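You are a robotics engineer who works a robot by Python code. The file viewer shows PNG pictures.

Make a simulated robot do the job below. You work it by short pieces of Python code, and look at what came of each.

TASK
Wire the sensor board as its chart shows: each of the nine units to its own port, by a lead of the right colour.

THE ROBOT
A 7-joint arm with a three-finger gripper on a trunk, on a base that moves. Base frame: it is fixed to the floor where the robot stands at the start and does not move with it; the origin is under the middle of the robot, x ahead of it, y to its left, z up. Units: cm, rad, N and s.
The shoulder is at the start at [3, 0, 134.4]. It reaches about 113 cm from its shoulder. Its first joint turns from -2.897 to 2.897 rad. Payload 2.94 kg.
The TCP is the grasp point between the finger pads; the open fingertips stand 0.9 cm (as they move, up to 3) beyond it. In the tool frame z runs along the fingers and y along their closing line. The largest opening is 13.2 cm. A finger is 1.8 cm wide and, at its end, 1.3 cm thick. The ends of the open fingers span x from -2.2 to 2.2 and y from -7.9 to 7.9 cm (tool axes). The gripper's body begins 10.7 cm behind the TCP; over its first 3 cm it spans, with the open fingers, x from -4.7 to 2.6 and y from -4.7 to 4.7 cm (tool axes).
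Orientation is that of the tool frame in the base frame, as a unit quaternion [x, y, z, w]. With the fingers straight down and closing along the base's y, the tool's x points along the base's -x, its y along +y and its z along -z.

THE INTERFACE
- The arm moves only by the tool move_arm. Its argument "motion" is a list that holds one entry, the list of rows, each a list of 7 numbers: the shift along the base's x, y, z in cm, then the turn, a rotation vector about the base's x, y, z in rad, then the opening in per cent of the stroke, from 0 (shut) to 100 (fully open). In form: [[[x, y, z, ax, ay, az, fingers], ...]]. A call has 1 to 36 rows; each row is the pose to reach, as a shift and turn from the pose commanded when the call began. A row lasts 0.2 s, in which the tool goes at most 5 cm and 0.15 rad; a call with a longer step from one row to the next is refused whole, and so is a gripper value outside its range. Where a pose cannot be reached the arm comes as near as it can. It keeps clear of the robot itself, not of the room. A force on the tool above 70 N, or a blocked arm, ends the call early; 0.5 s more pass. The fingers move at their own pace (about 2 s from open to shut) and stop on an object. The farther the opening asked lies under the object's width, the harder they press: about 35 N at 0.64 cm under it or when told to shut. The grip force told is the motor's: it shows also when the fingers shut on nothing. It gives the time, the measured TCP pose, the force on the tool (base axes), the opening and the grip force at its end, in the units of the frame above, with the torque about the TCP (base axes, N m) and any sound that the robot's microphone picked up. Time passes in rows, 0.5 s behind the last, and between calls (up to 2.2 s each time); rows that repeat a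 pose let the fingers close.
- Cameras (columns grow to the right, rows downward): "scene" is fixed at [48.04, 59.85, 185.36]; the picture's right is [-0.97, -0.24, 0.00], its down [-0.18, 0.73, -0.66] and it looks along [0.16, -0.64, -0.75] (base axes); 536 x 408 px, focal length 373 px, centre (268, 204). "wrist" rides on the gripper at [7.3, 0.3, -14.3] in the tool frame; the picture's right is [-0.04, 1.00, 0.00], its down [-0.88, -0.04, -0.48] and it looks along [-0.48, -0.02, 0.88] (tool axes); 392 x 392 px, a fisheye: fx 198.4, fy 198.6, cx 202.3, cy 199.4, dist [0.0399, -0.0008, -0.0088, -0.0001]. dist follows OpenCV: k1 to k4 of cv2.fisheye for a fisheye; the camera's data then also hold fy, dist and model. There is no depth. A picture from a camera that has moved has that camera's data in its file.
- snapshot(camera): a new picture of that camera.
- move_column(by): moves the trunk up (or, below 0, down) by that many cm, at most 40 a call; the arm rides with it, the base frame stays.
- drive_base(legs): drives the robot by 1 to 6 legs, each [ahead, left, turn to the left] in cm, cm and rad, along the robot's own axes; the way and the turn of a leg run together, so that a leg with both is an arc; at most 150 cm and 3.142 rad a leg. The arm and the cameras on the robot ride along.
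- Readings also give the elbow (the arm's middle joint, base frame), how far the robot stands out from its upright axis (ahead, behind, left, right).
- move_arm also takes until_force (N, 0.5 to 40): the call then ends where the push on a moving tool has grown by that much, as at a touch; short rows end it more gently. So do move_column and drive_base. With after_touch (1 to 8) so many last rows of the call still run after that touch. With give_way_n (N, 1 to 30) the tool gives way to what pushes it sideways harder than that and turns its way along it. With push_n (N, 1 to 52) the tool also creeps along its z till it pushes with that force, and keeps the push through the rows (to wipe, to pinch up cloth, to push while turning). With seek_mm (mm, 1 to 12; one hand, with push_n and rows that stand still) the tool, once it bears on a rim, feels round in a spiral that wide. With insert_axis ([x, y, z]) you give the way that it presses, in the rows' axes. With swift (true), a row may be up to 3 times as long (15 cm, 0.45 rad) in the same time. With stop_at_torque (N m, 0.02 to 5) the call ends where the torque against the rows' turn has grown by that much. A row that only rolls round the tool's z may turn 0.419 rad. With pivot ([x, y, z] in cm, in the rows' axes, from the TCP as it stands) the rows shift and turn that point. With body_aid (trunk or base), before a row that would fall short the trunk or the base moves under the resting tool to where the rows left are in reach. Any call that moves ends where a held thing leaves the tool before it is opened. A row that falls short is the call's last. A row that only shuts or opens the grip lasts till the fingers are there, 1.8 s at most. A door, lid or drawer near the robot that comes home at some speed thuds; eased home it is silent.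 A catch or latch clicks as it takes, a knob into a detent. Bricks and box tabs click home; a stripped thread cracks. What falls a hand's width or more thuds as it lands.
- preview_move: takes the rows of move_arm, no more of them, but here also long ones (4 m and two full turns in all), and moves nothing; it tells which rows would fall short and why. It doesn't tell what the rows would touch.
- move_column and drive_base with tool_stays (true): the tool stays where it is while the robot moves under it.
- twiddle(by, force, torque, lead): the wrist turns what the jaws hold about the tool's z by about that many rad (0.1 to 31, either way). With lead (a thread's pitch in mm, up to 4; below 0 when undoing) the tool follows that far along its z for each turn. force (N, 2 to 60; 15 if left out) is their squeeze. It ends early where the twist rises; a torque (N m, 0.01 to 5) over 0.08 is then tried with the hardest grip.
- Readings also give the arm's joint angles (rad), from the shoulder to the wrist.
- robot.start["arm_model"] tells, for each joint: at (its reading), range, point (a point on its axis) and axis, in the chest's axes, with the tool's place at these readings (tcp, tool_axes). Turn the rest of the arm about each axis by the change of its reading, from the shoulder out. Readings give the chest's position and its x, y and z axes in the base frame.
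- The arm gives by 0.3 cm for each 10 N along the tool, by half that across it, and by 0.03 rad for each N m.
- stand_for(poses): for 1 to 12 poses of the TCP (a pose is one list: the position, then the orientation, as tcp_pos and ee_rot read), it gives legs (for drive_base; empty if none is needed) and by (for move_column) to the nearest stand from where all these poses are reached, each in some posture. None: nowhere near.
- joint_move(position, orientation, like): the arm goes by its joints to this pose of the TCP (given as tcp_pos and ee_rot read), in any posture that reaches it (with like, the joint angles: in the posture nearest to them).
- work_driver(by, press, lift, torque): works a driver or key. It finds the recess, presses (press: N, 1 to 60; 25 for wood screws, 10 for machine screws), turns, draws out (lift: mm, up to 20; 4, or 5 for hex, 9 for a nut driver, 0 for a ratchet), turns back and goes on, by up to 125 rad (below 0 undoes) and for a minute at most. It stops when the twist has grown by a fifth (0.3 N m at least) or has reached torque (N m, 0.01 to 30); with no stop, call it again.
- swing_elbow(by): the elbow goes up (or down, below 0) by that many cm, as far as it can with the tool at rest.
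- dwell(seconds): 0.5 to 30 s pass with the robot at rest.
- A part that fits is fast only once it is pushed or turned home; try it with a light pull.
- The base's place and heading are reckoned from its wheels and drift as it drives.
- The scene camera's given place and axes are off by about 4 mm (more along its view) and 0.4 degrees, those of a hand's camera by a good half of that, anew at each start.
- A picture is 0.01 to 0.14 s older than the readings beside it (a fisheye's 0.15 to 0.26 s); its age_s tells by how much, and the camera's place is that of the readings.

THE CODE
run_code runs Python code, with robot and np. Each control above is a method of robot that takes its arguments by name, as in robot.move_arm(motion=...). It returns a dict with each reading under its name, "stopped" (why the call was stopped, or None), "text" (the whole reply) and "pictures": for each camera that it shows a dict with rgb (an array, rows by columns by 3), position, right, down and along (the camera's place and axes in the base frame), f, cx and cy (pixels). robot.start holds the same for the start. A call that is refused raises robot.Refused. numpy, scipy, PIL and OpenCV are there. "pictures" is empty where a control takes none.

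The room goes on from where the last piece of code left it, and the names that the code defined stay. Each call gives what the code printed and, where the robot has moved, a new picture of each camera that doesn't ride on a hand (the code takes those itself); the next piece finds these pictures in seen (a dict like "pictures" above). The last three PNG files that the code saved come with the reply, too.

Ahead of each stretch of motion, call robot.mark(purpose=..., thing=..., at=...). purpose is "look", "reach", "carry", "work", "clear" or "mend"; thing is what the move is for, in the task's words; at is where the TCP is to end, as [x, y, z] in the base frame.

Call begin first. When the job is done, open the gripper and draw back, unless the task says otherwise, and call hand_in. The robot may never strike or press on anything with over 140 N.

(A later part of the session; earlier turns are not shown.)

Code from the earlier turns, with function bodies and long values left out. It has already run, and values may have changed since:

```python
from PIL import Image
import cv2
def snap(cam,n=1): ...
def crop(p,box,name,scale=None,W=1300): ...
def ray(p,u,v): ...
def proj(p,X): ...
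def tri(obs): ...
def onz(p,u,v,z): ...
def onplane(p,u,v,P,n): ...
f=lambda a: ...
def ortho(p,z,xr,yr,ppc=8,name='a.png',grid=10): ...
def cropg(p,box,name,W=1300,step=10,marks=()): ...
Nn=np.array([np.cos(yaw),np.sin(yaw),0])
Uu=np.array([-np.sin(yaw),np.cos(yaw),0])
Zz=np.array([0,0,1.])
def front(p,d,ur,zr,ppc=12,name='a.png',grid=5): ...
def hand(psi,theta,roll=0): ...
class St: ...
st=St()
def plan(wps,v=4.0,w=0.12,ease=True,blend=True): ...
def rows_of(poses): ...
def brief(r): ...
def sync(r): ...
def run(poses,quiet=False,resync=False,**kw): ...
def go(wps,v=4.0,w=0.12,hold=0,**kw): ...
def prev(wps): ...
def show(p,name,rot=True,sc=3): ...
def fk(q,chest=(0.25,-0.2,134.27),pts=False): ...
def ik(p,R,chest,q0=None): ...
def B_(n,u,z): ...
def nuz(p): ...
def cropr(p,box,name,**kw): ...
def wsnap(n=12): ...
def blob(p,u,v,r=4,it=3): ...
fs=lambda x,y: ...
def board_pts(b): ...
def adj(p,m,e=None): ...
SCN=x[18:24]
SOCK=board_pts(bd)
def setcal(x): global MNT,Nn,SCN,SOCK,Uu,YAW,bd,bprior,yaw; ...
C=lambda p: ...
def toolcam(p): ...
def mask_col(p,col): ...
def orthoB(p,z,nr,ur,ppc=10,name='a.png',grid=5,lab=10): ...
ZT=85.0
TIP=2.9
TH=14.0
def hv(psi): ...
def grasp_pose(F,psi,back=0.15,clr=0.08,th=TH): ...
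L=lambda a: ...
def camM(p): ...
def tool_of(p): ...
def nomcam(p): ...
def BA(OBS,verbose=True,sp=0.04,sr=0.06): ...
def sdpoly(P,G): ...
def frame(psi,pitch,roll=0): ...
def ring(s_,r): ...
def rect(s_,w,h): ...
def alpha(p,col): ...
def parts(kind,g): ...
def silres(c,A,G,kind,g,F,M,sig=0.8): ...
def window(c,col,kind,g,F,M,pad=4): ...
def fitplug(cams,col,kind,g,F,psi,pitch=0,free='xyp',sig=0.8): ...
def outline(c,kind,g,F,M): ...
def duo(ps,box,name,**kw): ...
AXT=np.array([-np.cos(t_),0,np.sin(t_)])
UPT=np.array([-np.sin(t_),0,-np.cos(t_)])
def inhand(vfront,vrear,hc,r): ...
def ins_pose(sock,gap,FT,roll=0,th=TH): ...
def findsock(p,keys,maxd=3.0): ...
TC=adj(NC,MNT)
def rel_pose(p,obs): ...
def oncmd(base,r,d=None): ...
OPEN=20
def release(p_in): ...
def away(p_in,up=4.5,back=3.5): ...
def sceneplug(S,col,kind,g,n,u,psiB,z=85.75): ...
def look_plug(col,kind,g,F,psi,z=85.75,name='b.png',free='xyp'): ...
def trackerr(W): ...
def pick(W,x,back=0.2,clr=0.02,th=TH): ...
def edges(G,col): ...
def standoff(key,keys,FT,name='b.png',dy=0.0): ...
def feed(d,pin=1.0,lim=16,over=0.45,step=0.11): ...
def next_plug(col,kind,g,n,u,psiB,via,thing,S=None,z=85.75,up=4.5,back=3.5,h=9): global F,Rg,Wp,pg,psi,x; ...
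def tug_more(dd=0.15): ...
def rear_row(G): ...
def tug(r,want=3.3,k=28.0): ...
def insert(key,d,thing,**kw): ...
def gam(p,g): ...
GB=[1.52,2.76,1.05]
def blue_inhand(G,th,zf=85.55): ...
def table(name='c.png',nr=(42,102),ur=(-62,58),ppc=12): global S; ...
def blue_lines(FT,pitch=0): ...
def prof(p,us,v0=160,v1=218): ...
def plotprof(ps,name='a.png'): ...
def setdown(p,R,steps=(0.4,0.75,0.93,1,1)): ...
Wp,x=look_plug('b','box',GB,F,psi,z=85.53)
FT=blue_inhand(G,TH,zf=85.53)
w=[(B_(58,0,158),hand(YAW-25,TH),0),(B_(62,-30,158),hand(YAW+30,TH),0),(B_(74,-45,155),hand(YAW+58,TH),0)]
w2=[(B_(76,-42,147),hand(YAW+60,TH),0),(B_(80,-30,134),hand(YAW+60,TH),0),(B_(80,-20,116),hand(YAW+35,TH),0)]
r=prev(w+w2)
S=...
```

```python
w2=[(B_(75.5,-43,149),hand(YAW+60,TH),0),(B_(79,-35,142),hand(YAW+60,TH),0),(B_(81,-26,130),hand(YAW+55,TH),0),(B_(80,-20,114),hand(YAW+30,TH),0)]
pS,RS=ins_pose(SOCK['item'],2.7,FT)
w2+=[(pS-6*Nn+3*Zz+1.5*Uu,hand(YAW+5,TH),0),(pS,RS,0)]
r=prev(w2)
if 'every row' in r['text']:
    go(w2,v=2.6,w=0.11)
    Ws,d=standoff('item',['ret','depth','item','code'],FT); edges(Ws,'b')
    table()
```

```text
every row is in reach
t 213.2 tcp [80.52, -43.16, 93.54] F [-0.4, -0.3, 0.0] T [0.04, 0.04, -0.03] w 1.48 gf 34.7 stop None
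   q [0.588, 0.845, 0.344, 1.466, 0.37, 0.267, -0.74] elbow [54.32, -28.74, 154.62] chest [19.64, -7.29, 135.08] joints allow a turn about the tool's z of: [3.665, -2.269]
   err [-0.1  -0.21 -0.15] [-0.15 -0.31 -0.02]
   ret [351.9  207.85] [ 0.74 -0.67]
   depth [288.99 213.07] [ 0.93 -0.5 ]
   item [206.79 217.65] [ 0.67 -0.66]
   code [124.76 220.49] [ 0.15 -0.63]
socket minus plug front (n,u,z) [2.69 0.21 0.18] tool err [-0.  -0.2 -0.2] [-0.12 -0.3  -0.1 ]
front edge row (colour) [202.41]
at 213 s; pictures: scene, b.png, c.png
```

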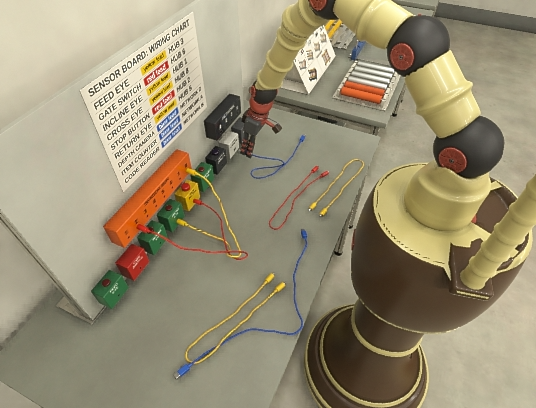

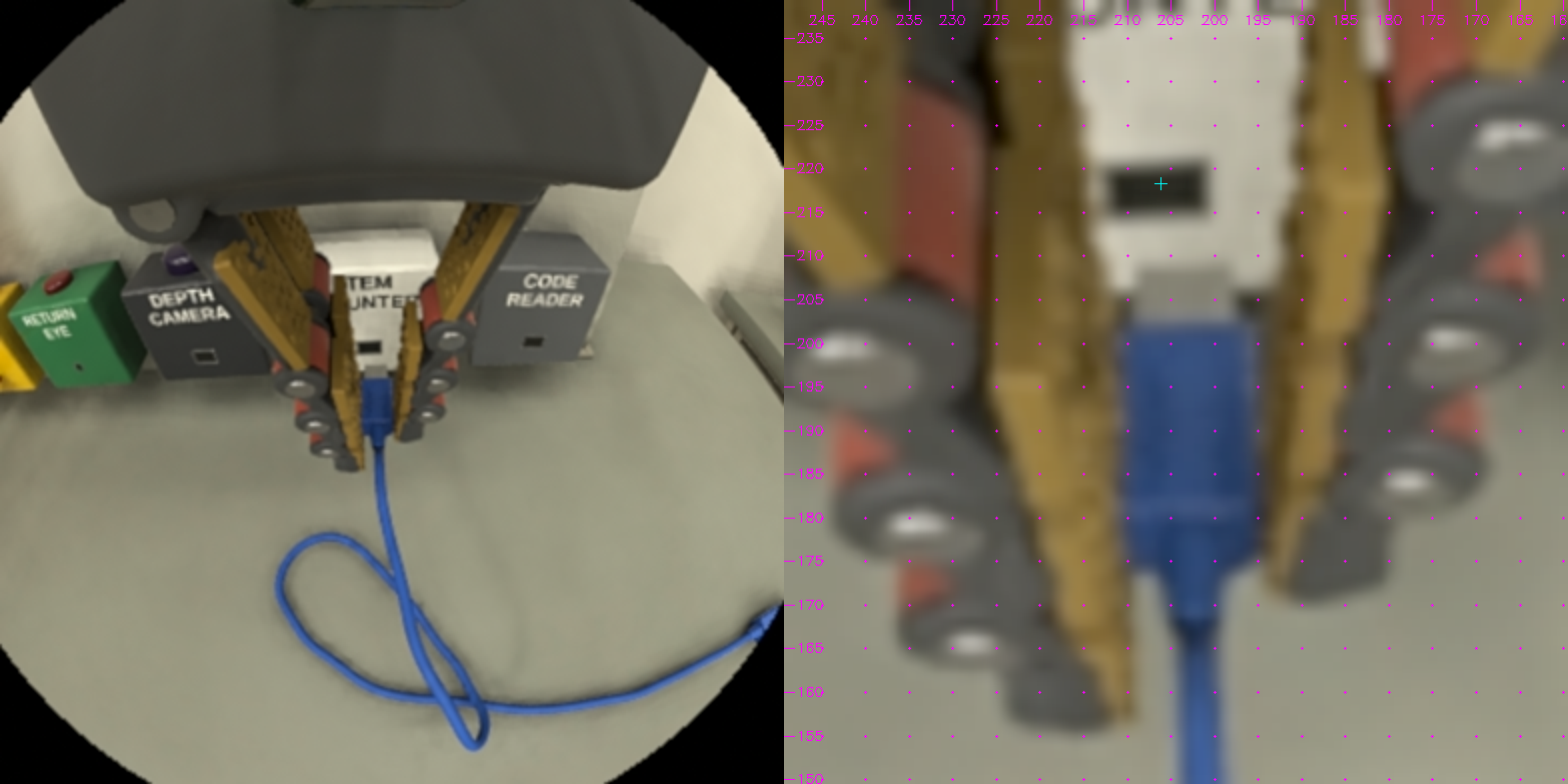

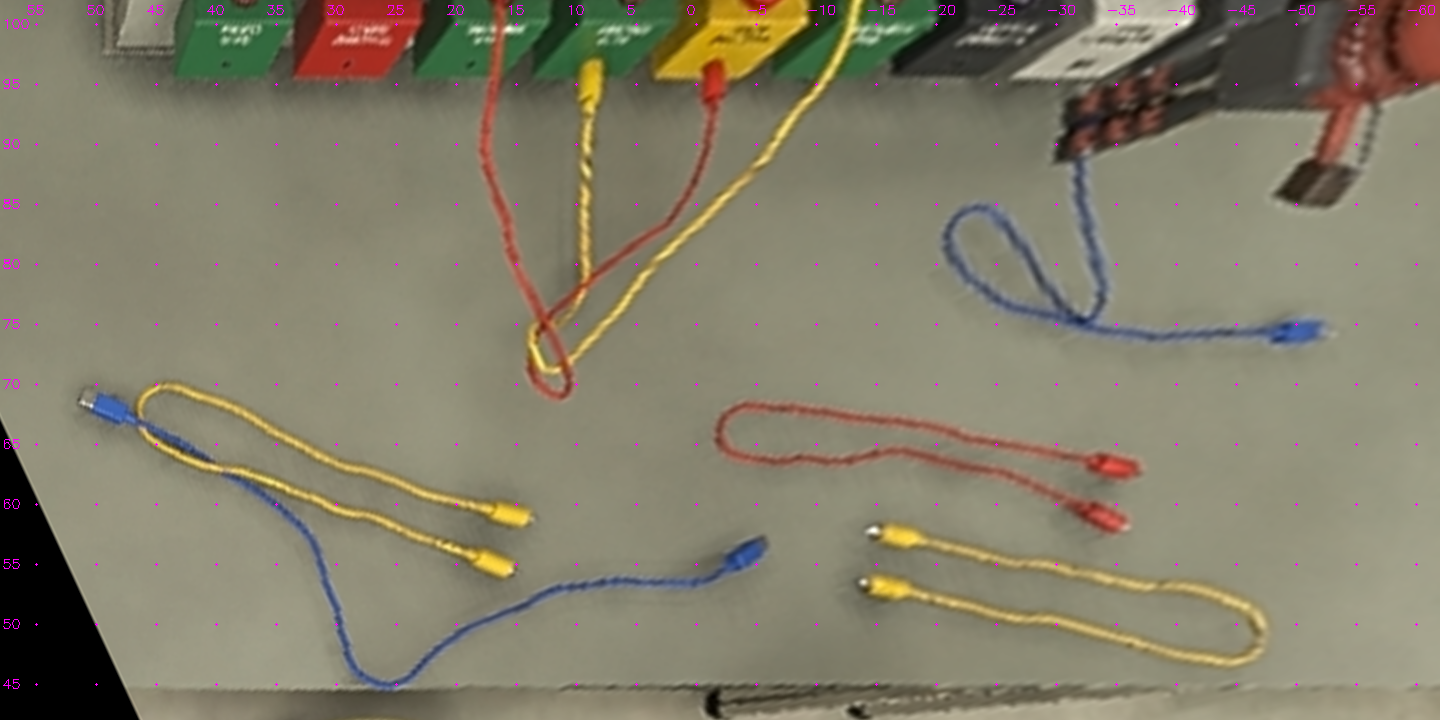

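```python
def tug(r,want=3.0):
    Fm=nuz(r['force']); lat=np.clip(Fm[1]*0.012,-.1,.1)*Uu+np.clip((Fm[2]-2.5)*0.008,-.1,.1)*Zz
    a=np.array(r['tcp_pos']); p0=st.p.copy(); push=max(-Fm[0],0); dist=push/21.+want/32.
    p1=p0+lat-dist*Nn
    r2=run([(p0+(p1-p0)*kk,st.R,0) for kk in (0.45,0.8,1,1,1)],quiet=True)
    Fp=nuz(r2['mean force']); mv=nuz(np.array(r2['tcp_pos'])-a); print('pull force (n,u,z)',Fp,'moved',mv,[l for l in r2['text'].split('\n') if 'heard' in l])
    st.home=p1+max(Fp[0],0)/32.*Nn
    return Fp[0]>1.5 and mv[0]>-0.2
ok=insert('item',d,'plug into the item counter socket',pin=1.25,lim=18,over=0.5)
```

```text
t 217.8 tcp [83.33, -43.26, 93.68] F [-10.8, -0.2, 3.1] T [-0.09, 0.19, -0.09] w 1.53 gf 34.9 stop None
   q [0.564, 0.902, 0.293, 1.401, 0.271, 0.325, -0.614] elbow [55.55, -28.59, 153.5] chest [19.45, -7.34, 135.06] joints allow a turn about the tool's z of: [3.665, -2.443] | heard: snap
   err [-0.46 -0.03 -0.27] [ 0.05  0.37 -0.23]
offset from home (n,u,z) [ 0.03 -0.12 -0.27] F nuz [-10.55  -2.3    3.1 ]
pull force (n,u,z) [ 1.94 -1.35 -2.6 ] moved [-0.01 -0.   -0.02] []
snap True holds True
at 219 s; pictures: scene, a.png
```

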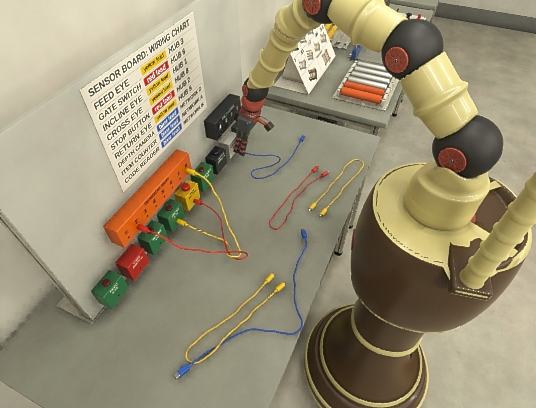

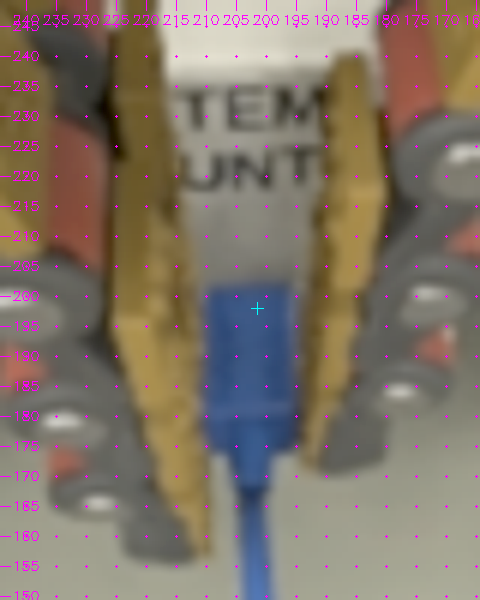

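```python
robot.mark(purpose='clear',thing='blue plug in the item counter',at=L(st.home+4.5*Zz-3.5*Nn))
r=release(st.home); S=snap('scene',8)
next_plug('b','box',GB,56.4,-5.4,-62,[(72,-16,102,-30)],'blue lead for the depth camera, first plug',S,z=85.53,h=8)
```

```text
scene fit [56.37 -5.04 85.53] -56.97335157583615 0.085
every row is in reach
t 224.0 tcp [53.38, -13.17, 96.37] F [0.8, 0.7, -0.4] T [0.03, -0.05, 0.0] w 2.69 gf 0.0 stop None
   q [-0.003, -0.374, 1.534, 1.719, -0.953, 0.286, 2.119] elbow [36.04, -7.18, 161.29] chest [19.21, -6.97, 135.12] joints allow a turn about the tool's z of: [1.047, -6.283]
   err [ 0.2  -0.09  0.02] [-0.41  0.1  -0.31]
wrist fit [56.5  -4.75 85.53] heading -60.5 pitch 0.0 [1.52 2.76 1.05] rms 0.1 moved [0.13 0.28 0.  ]
at 224 s; pictures: scene, b.png
```

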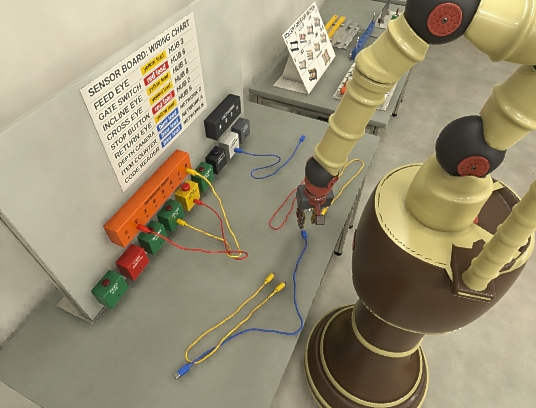

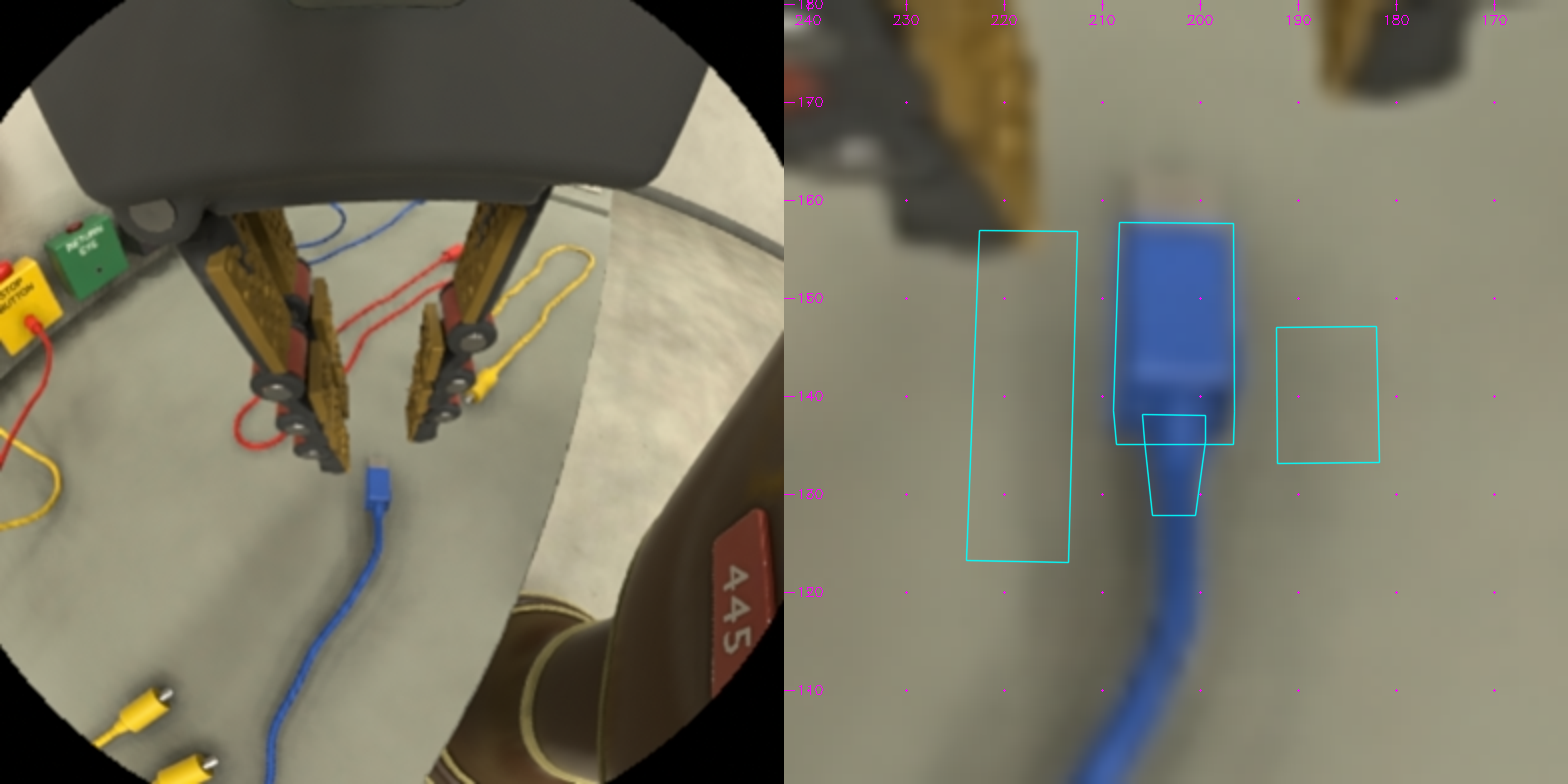

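```python
import inspect
Wp=wsnap(); c=C(Wp)
Sx=snap('scene') if True else None
try:
    cs=adj(Sx,SCN)
except Exception as e:
    print('adj',e)
print(type(cs))
for pit in (0,-10,10,20):
    for zz in (85.53,):
        xx,e=fitplug([c],'b','box',GB,np.r_[x[:2],zz],x[3],pitch=pit,free='xypt'); print(pit,nuz(xx[:3]),xx[3]-YAW,xx[4],e)
uv=proj(c,x[:3]-1.4*frame(x[3],0)[:,0])
a=cropr(Wp,(uv[0]-40,uv[1]-45,uv[0]+40,uv[1]+35),None,W=784,lines=outline(c,'box',xx[5:],xx[:3],frame(xx[3],xx[4])),gamma=0.8)
b=cropr(Wp,(uv[0]-40,uv[1]-45,uv[0]+40,uv[1]+35),None,W=784,gamma=0.8)
Image.fromarray(np.hstack([cv2.resize(a,(784,784)),cv2.resize(b,(784,784))])).save('b.png')
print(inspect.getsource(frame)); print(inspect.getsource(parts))
table()
```

```text
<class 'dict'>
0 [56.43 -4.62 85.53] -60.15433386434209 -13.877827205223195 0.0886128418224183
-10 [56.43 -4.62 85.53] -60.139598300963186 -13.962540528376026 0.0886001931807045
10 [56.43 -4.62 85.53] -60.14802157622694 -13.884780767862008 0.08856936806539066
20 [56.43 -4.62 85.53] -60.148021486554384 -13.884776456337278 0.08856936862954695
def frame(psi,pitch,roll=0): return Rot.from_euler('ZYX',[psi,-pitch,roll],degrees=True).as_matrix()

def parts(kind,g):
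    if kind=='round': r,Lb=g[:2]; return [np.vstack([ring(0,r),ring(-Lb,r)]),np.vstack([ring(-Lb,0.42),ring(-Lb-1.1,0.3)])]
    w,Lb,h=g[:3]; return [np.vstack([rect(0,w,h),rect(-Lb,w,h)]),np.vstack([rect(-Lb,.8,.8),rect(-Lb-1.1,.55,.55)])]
at 224 s; pictures: b.png, c.png
```

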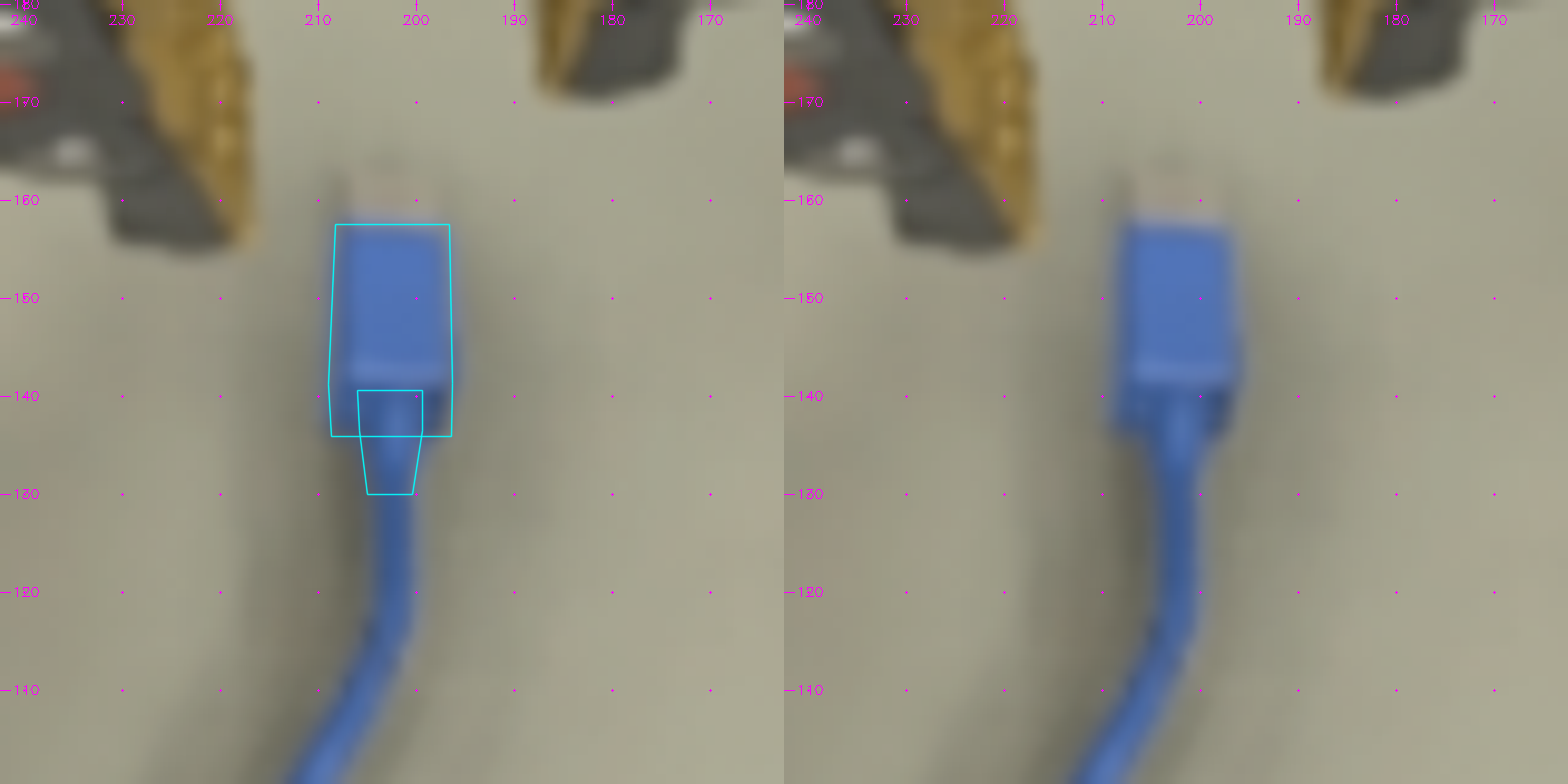

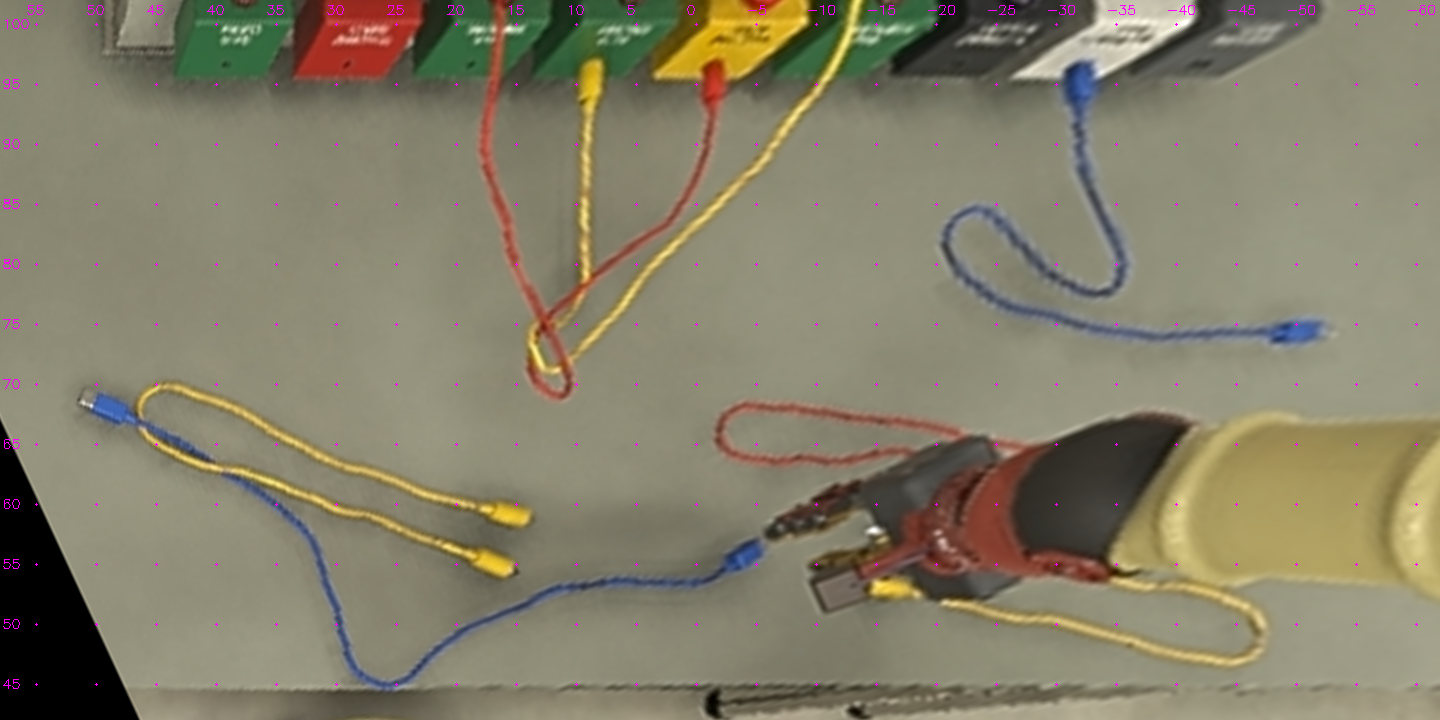

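```python
print(FT,AXT,UPT,TIP,ZT)
for zz in (85.53,85.68,85.8,86.0):
    xx,e=fitplug([c],'b','box',GB,np.r_[x[:2],zz],x[3],pitch=-10,free='xypt'); M=frame(xx[3],xx[4])
    rows=proj(c,xx[:3]+np.array([[0,0,.525],[-2.76,0,.525],[-2.76,0,-.525],[1.2,0,0.4]])@M.T)
    print(zz,nuz(xx[:3]),round(xx[3]-YAW,1),round(xx[4],1),round(e,4),rows[:,1].round(1))
g=Wp['rgb'].astype(float)
print(np.c_[np.arange(132,166),g[132:166,201:205].mean(1)].round(0))
```

```text
[-2.42  0.    3.49] [-0.97  0.    0.24] [-0.24  0.   -0.97] 2.9 85.0
85.53 [56.43 -4.62 85.53] -60.1 -14.0 0.0886 [157.5 141.3 135.9 163.2]
85.68 [56.38 -4.55 85.68] -60.1 -14.8 0.0872 [157.6 141.4 135.9 163.2]
85.8 [56.34 -4.48 85.8 ] -60.1 -15.4 0.0863 [157.6 141.5 135.9 163.1]
86.0 [56.28 -4.38 86.  ] -60.0 -16.4 0.0856 [157.6 141.7 135.9 163.1]
[[132.  49.  74. 123.]
 [133.  50.  76. 131.]
 [134.  52.  80. 138.]
 [135.  52.  82. 142.]
 [136.  53.  83. 144.]
 [137.  52.  84. 145.]
 [138.  51.  82. 144.]
 [139.  49.  79. 140.]
 [140.  48.  77. 137.]
 [141.  55.  84. 144.]
 [142.  69.  98. 162.]
 [143.  71. 102. 170.]
 [144.  62.  95. 165.]
 [145.  59.  93. 164.]
 [146.  59.  94. 165.]
 [147.  59.  93. 164.]
 [148.  60.  94. 165.]
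 [149.  60.  94. 166.]
 [150.  60.  94. 166.]
 [151.  61.  95. 168.]
 [152.  61.  96. 169.]
 [153.  61.  96. 170.]
 [154.  61.  96. 170.]
 [155.  61.  96. 168.]
 [156.  64.  94. 158.]
 [157.  84. 103. 148.]
 [158. 118. 124. 141.]
 [159. 134. 131. 126.]
 [160. 138. 131. 116.]
 [161. 140. 133. 114.]
 [162. 140. 134. 114.]
 [163. 136. 132. 112.]
 [164. 135. 132. 112.]
 [165. 138. 136. 116.]]
at 224 s; pictures: none, as the robot has not moved
```

```python
xx,e=fitplug([c],'b','box',GB,np.r_[x[:2],85.65],x[3],pitch=-12,free='xypt'); print(nuz(xx[:3]),xx[3]-YAW,xx[4])
def pick_at(W,pg,Rg,thing=None):
    e=tool_of(W)[0]-st.p; e[2]=trackerr(W)[2]*0.6
    pc=pg-e
    ps=plan([(pc+[0,0,2.0],Rg,OPEN),(pc+[0,0,0.5],Rg,OPEN)],v=2.6,w=0.1)+[(pc+[0,0,0.15],Rg,OPEN),(pc,Rg,OPEN),(pc,Rg,OPEN),(pc,Rg,0),(pc,Rg,0),(pc,Rg,0)]
    r=robot.preview_move(motion=[rows_of(ps)]); print(r['text'])
    if 'every row' not in r['text']: return None
    r=run(ps); G=wsnap(); G['ztcp']=0.5*(tool_of(G)[0][2]+G['tcp'][2]); print('tcp z',G['ztcp'],'wanted',pg)
    return G
FTw=3.17*AXT-2.45*UPT
Rg=hand(xx[3],TH+xx[4]); pg=xx[:3]-Rg.apply(FTw); print(FTw,nuz(pg),(pg+Rg.apply([[-2.2,0,TIP],[2.2,0,TIP]]))[:,2])
G=pick_at(Wp,pg,Rg)
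if G is not None:
    edges(G,'b')
    print([np.round(q[:,1],1) for q in blue_lines(FTw)])
    a=cropr(G,(170,155,235,220),None,W=784,step=5,lines=blue_lines(FTw),gamma=0.8); b=cropr(G,(170,155,235,220),None,W=784,step=5,gamma=0.8)
    Image.fromarray(np.hstack([a,b])).save('b.png'); plotprof([G])
```

```text
[56.39 -4.56 85.65] -60.12316513431348 -14.58787927795064
[-2.48  0.    3.14] [55.17 -2.44 88.82] [85.9  85.94]
every row is in reach
t 227.7 tcp [53.46, -13.33, 88.68] F [1.9, -1.8, 3.3] T [-0.16, -0.07, 0.04] w 1.53 gf 35.0 stop None
   q [0.197, 0.229, 1.162, 1.752, -0.771, 0.0, 1.819] elbow [49.21, -12.61, 157.1] chest [19.5, -7.0, 135.27] mean force: [-0.04, 0.09, 0.68] | joints allow a turn about the tool's z of: [4.712, -6.283]
   err [ 0.1  -0.14 -0.13] [-0.45  0.16  0.05]
tcp z 88.74032793298707 wanted [ 53.64 -13.12  88.82]
front edge row (colour) [203.09]
[array([197.8, 204.9, 204.2, 197.1, 197.8]), array([175.9, 182.7, 181.9, 175.2, 175.9]), array([207.3, 211.9, 211.3, 206.8, 207.3])]
at 228 s; pictures: scene, b.png, a.png
```

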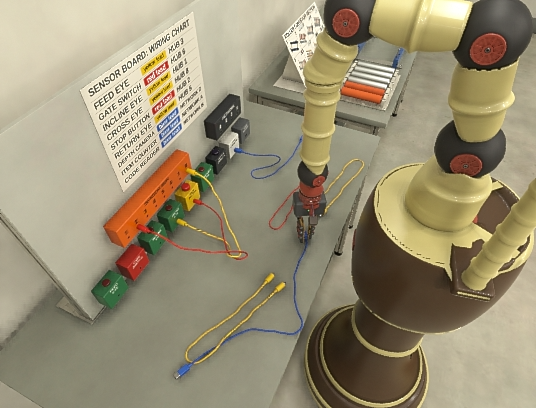

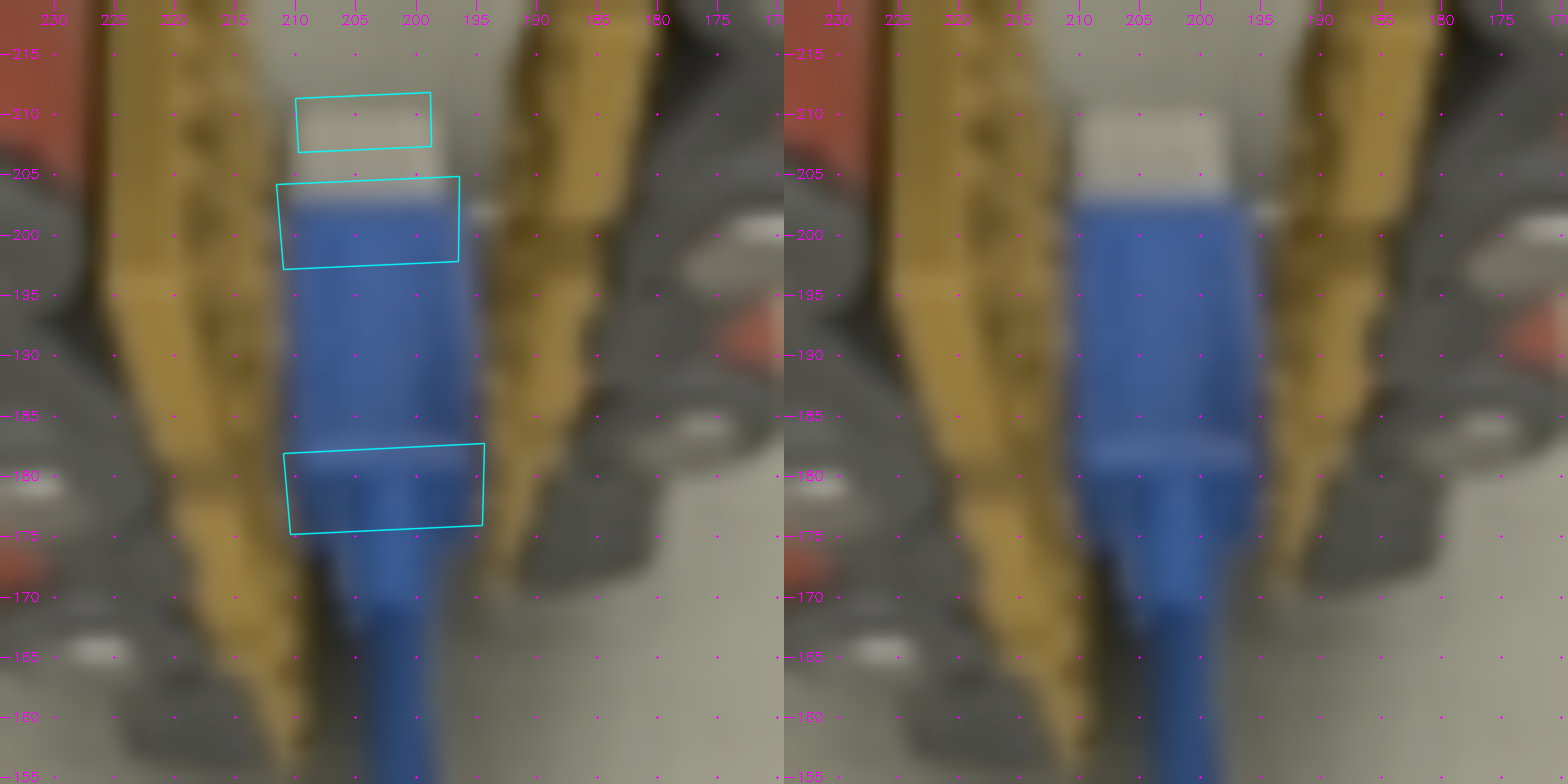

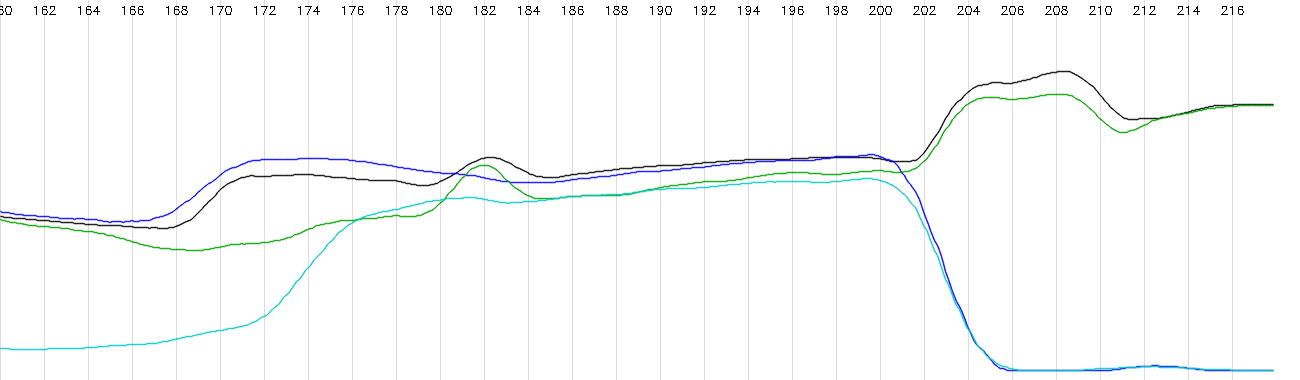

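```python
up=np.array([0.01,0,-1.]); a=onplane(TC,203,203.09-0.3,(86.16-88.78)*up,up); FT=a-0.52*UPT; FT[1]=0; print(FT,FT@AXT,FT@UPT)
wps=[(st.p+[0,0,6],hand(YAW-60,8),0),(B_(58,6,112),hand(YAW-65,18),0),(B_(61,24,138),hand(YAW-65,25),0),(B_(62,31,154),hand(YAW-60,28),0)]
r=prev(wps)
```

```text
[-2.26  0.    3.1 ] 2.944007563872836 -2.461855717852685
every row is in reach
at 228 s; pictures: scene
```

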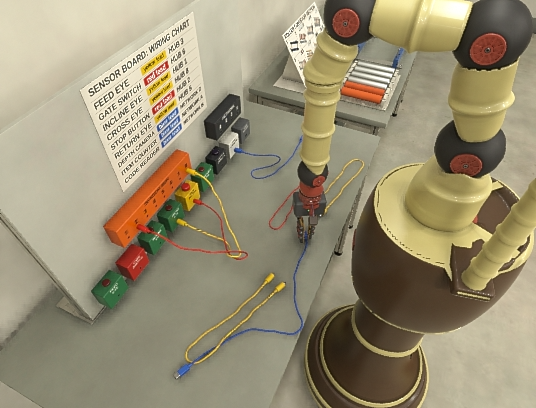

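```python
pd,Rd=ins_pose(SOCK['depth'],0,FT)
robot.mark(purpose='carry',thing='blue lead to DEPTH CAMERA',at=L(pd))
r=go(wps,v=4.5,w=0.14)
S=snap('scene'); Image.fromarray(S['rgb']).resize((1340,1020),Image.BICUBIC).save('a.png')
```

```text
t 231.9 tcp [66.61, 18.4, 153.87] F [0.0, 0.4, -0.6] T [0.01, -0.01, -0.03] w 1.53 gf 34.7 stop None
   q [-0.747, -0.003, 0.433, 1.204, -0.454, 1.705, 1.977] elbow [31.49, 1.45, 176.41] chest [19.39, -6.67, 135.27] joints allow a turn about the tool's z of: [1.047, -4.887]
   err [-0.24  0.05 -0.13] [-0.23 -0.35 -0.17]
at 232 s; pictures: scene, a.png
```

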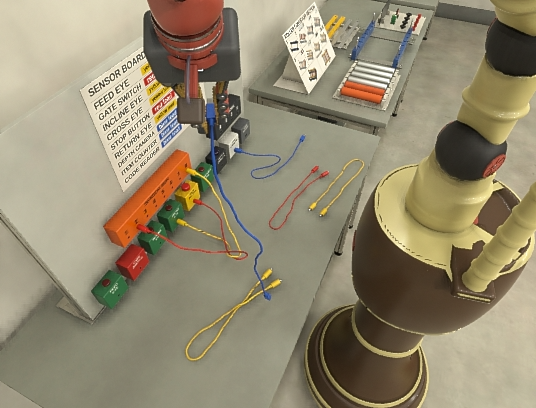

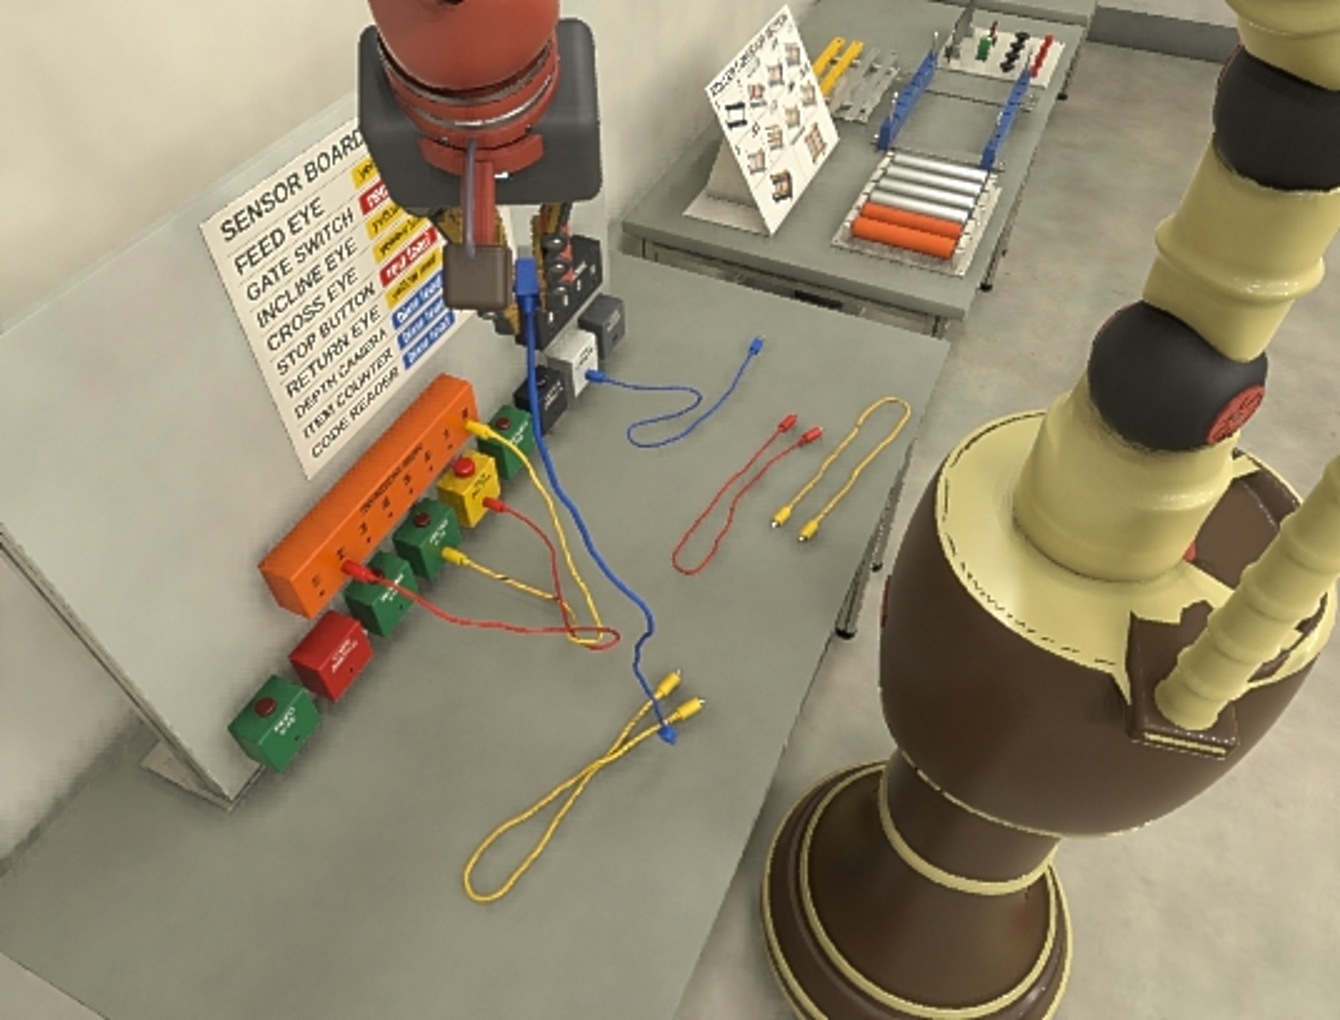

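```python
W=wsnap(); Image.fromarray(W['rgb']).resize((980,980),Image.BICUBIC).rotate(180).save('b.png')
cs=adj(S,SCN)
for z in (88,92,96,100): print(z,nuz(onz(cs,267.3,294.3,z)), proj(C(W),onz(cs,267.3,294.3,z)))
print(nuz(st.p))
cropr(W,(150,60,260,170),'a.png',step=10,W=800)
```

```text
88 [56.86 22.02 88.  ] [172.24  50.26]
92 [55.99 23.91 92.  ] [170.96  47.4 ]
96 [55.12 25.79 96.  ] [169.5   44.17]
100 [ 54.26  27.68 100.  ] [167.84  40.51]
[ 62.  31. 154.]
at 235 s; pictures: b.png, a.png
```

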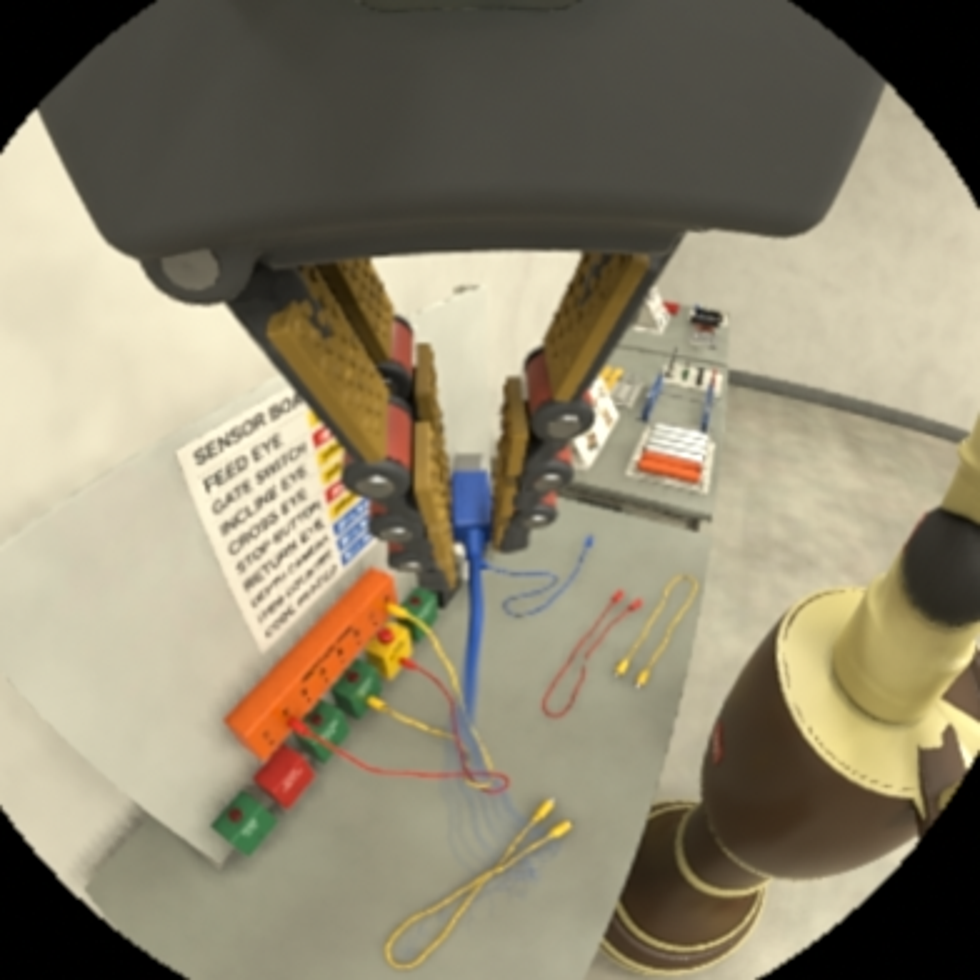

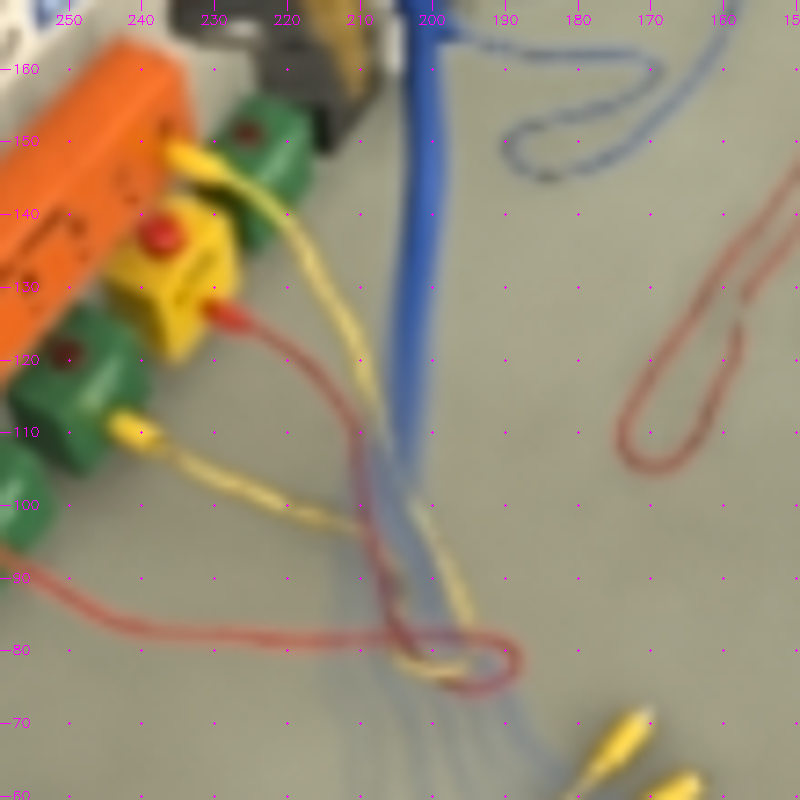

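```python
ps_,Rs_=ins_pose(SOCK['ND'],2.7,FT)
wps=[(B_(58,10,154),hand(YAW-70,24),0),(B_(56.5,-3,152),hand(YAW-75,22),0),(B_(57,-7,146),hand(YAW-75,20),0),(B_(60,-19,135),hand(YAW-60,18),0),(B_(71,-29,120),hand(YAW-25,15),0),(ps_-6*Nn+1.5*Zz,Rs_,0),(ps_,Rs_,0)]
r=prev(wps)
if 'every row' in r['text']:
    robot.mark(purpose='carry',thing='blue lead to NETWORK D',at=L(ps_+2.7*Nn))
    r=go(wps,v=3.6,w=0.12)
    Ws,d=standoff('ND',['NA','NB','NC','ND'],FT)
    edges(Ws,'b'); table()
```

```text
every row is in reach
t 244.9 tcp [80.21, -47.32, 107.38] F [0.1, 0.5, -0.9] T [0.0, -0.01, 0.0] w 1.53 gf 35.0 stop None
   q [0.646, 0.454, 0.735, 1.169, 0.199, 0.569, -0.606] elbow [47.44, -26.17, 160.02] chest [19.66, -7.47, 135.28] joints allow a turn about the tool's z of: [3.491, -2.443]
   err [ 0.14 -0.18  0.04] [ 0.01  0.03 -0.11]
   NA [309.39 211.06] [ 0.73 -0.12]
   NB [278.45 213.3 ] [ 0.7  -0.13]
   NC not found [243.43 215.61] [260.38 210.88]
   ND [206.77 218.1 ] [-0.38  0.55]
socket minus plug front (n,u,z) [2.52 0.22 0.24] tool err [ 0.18 -0.2  -0.24] [ 0.04  0.   -0.37]
front edge row (colour) [203.13]
at 245 s; pictures: scene, b.png, c.png
```

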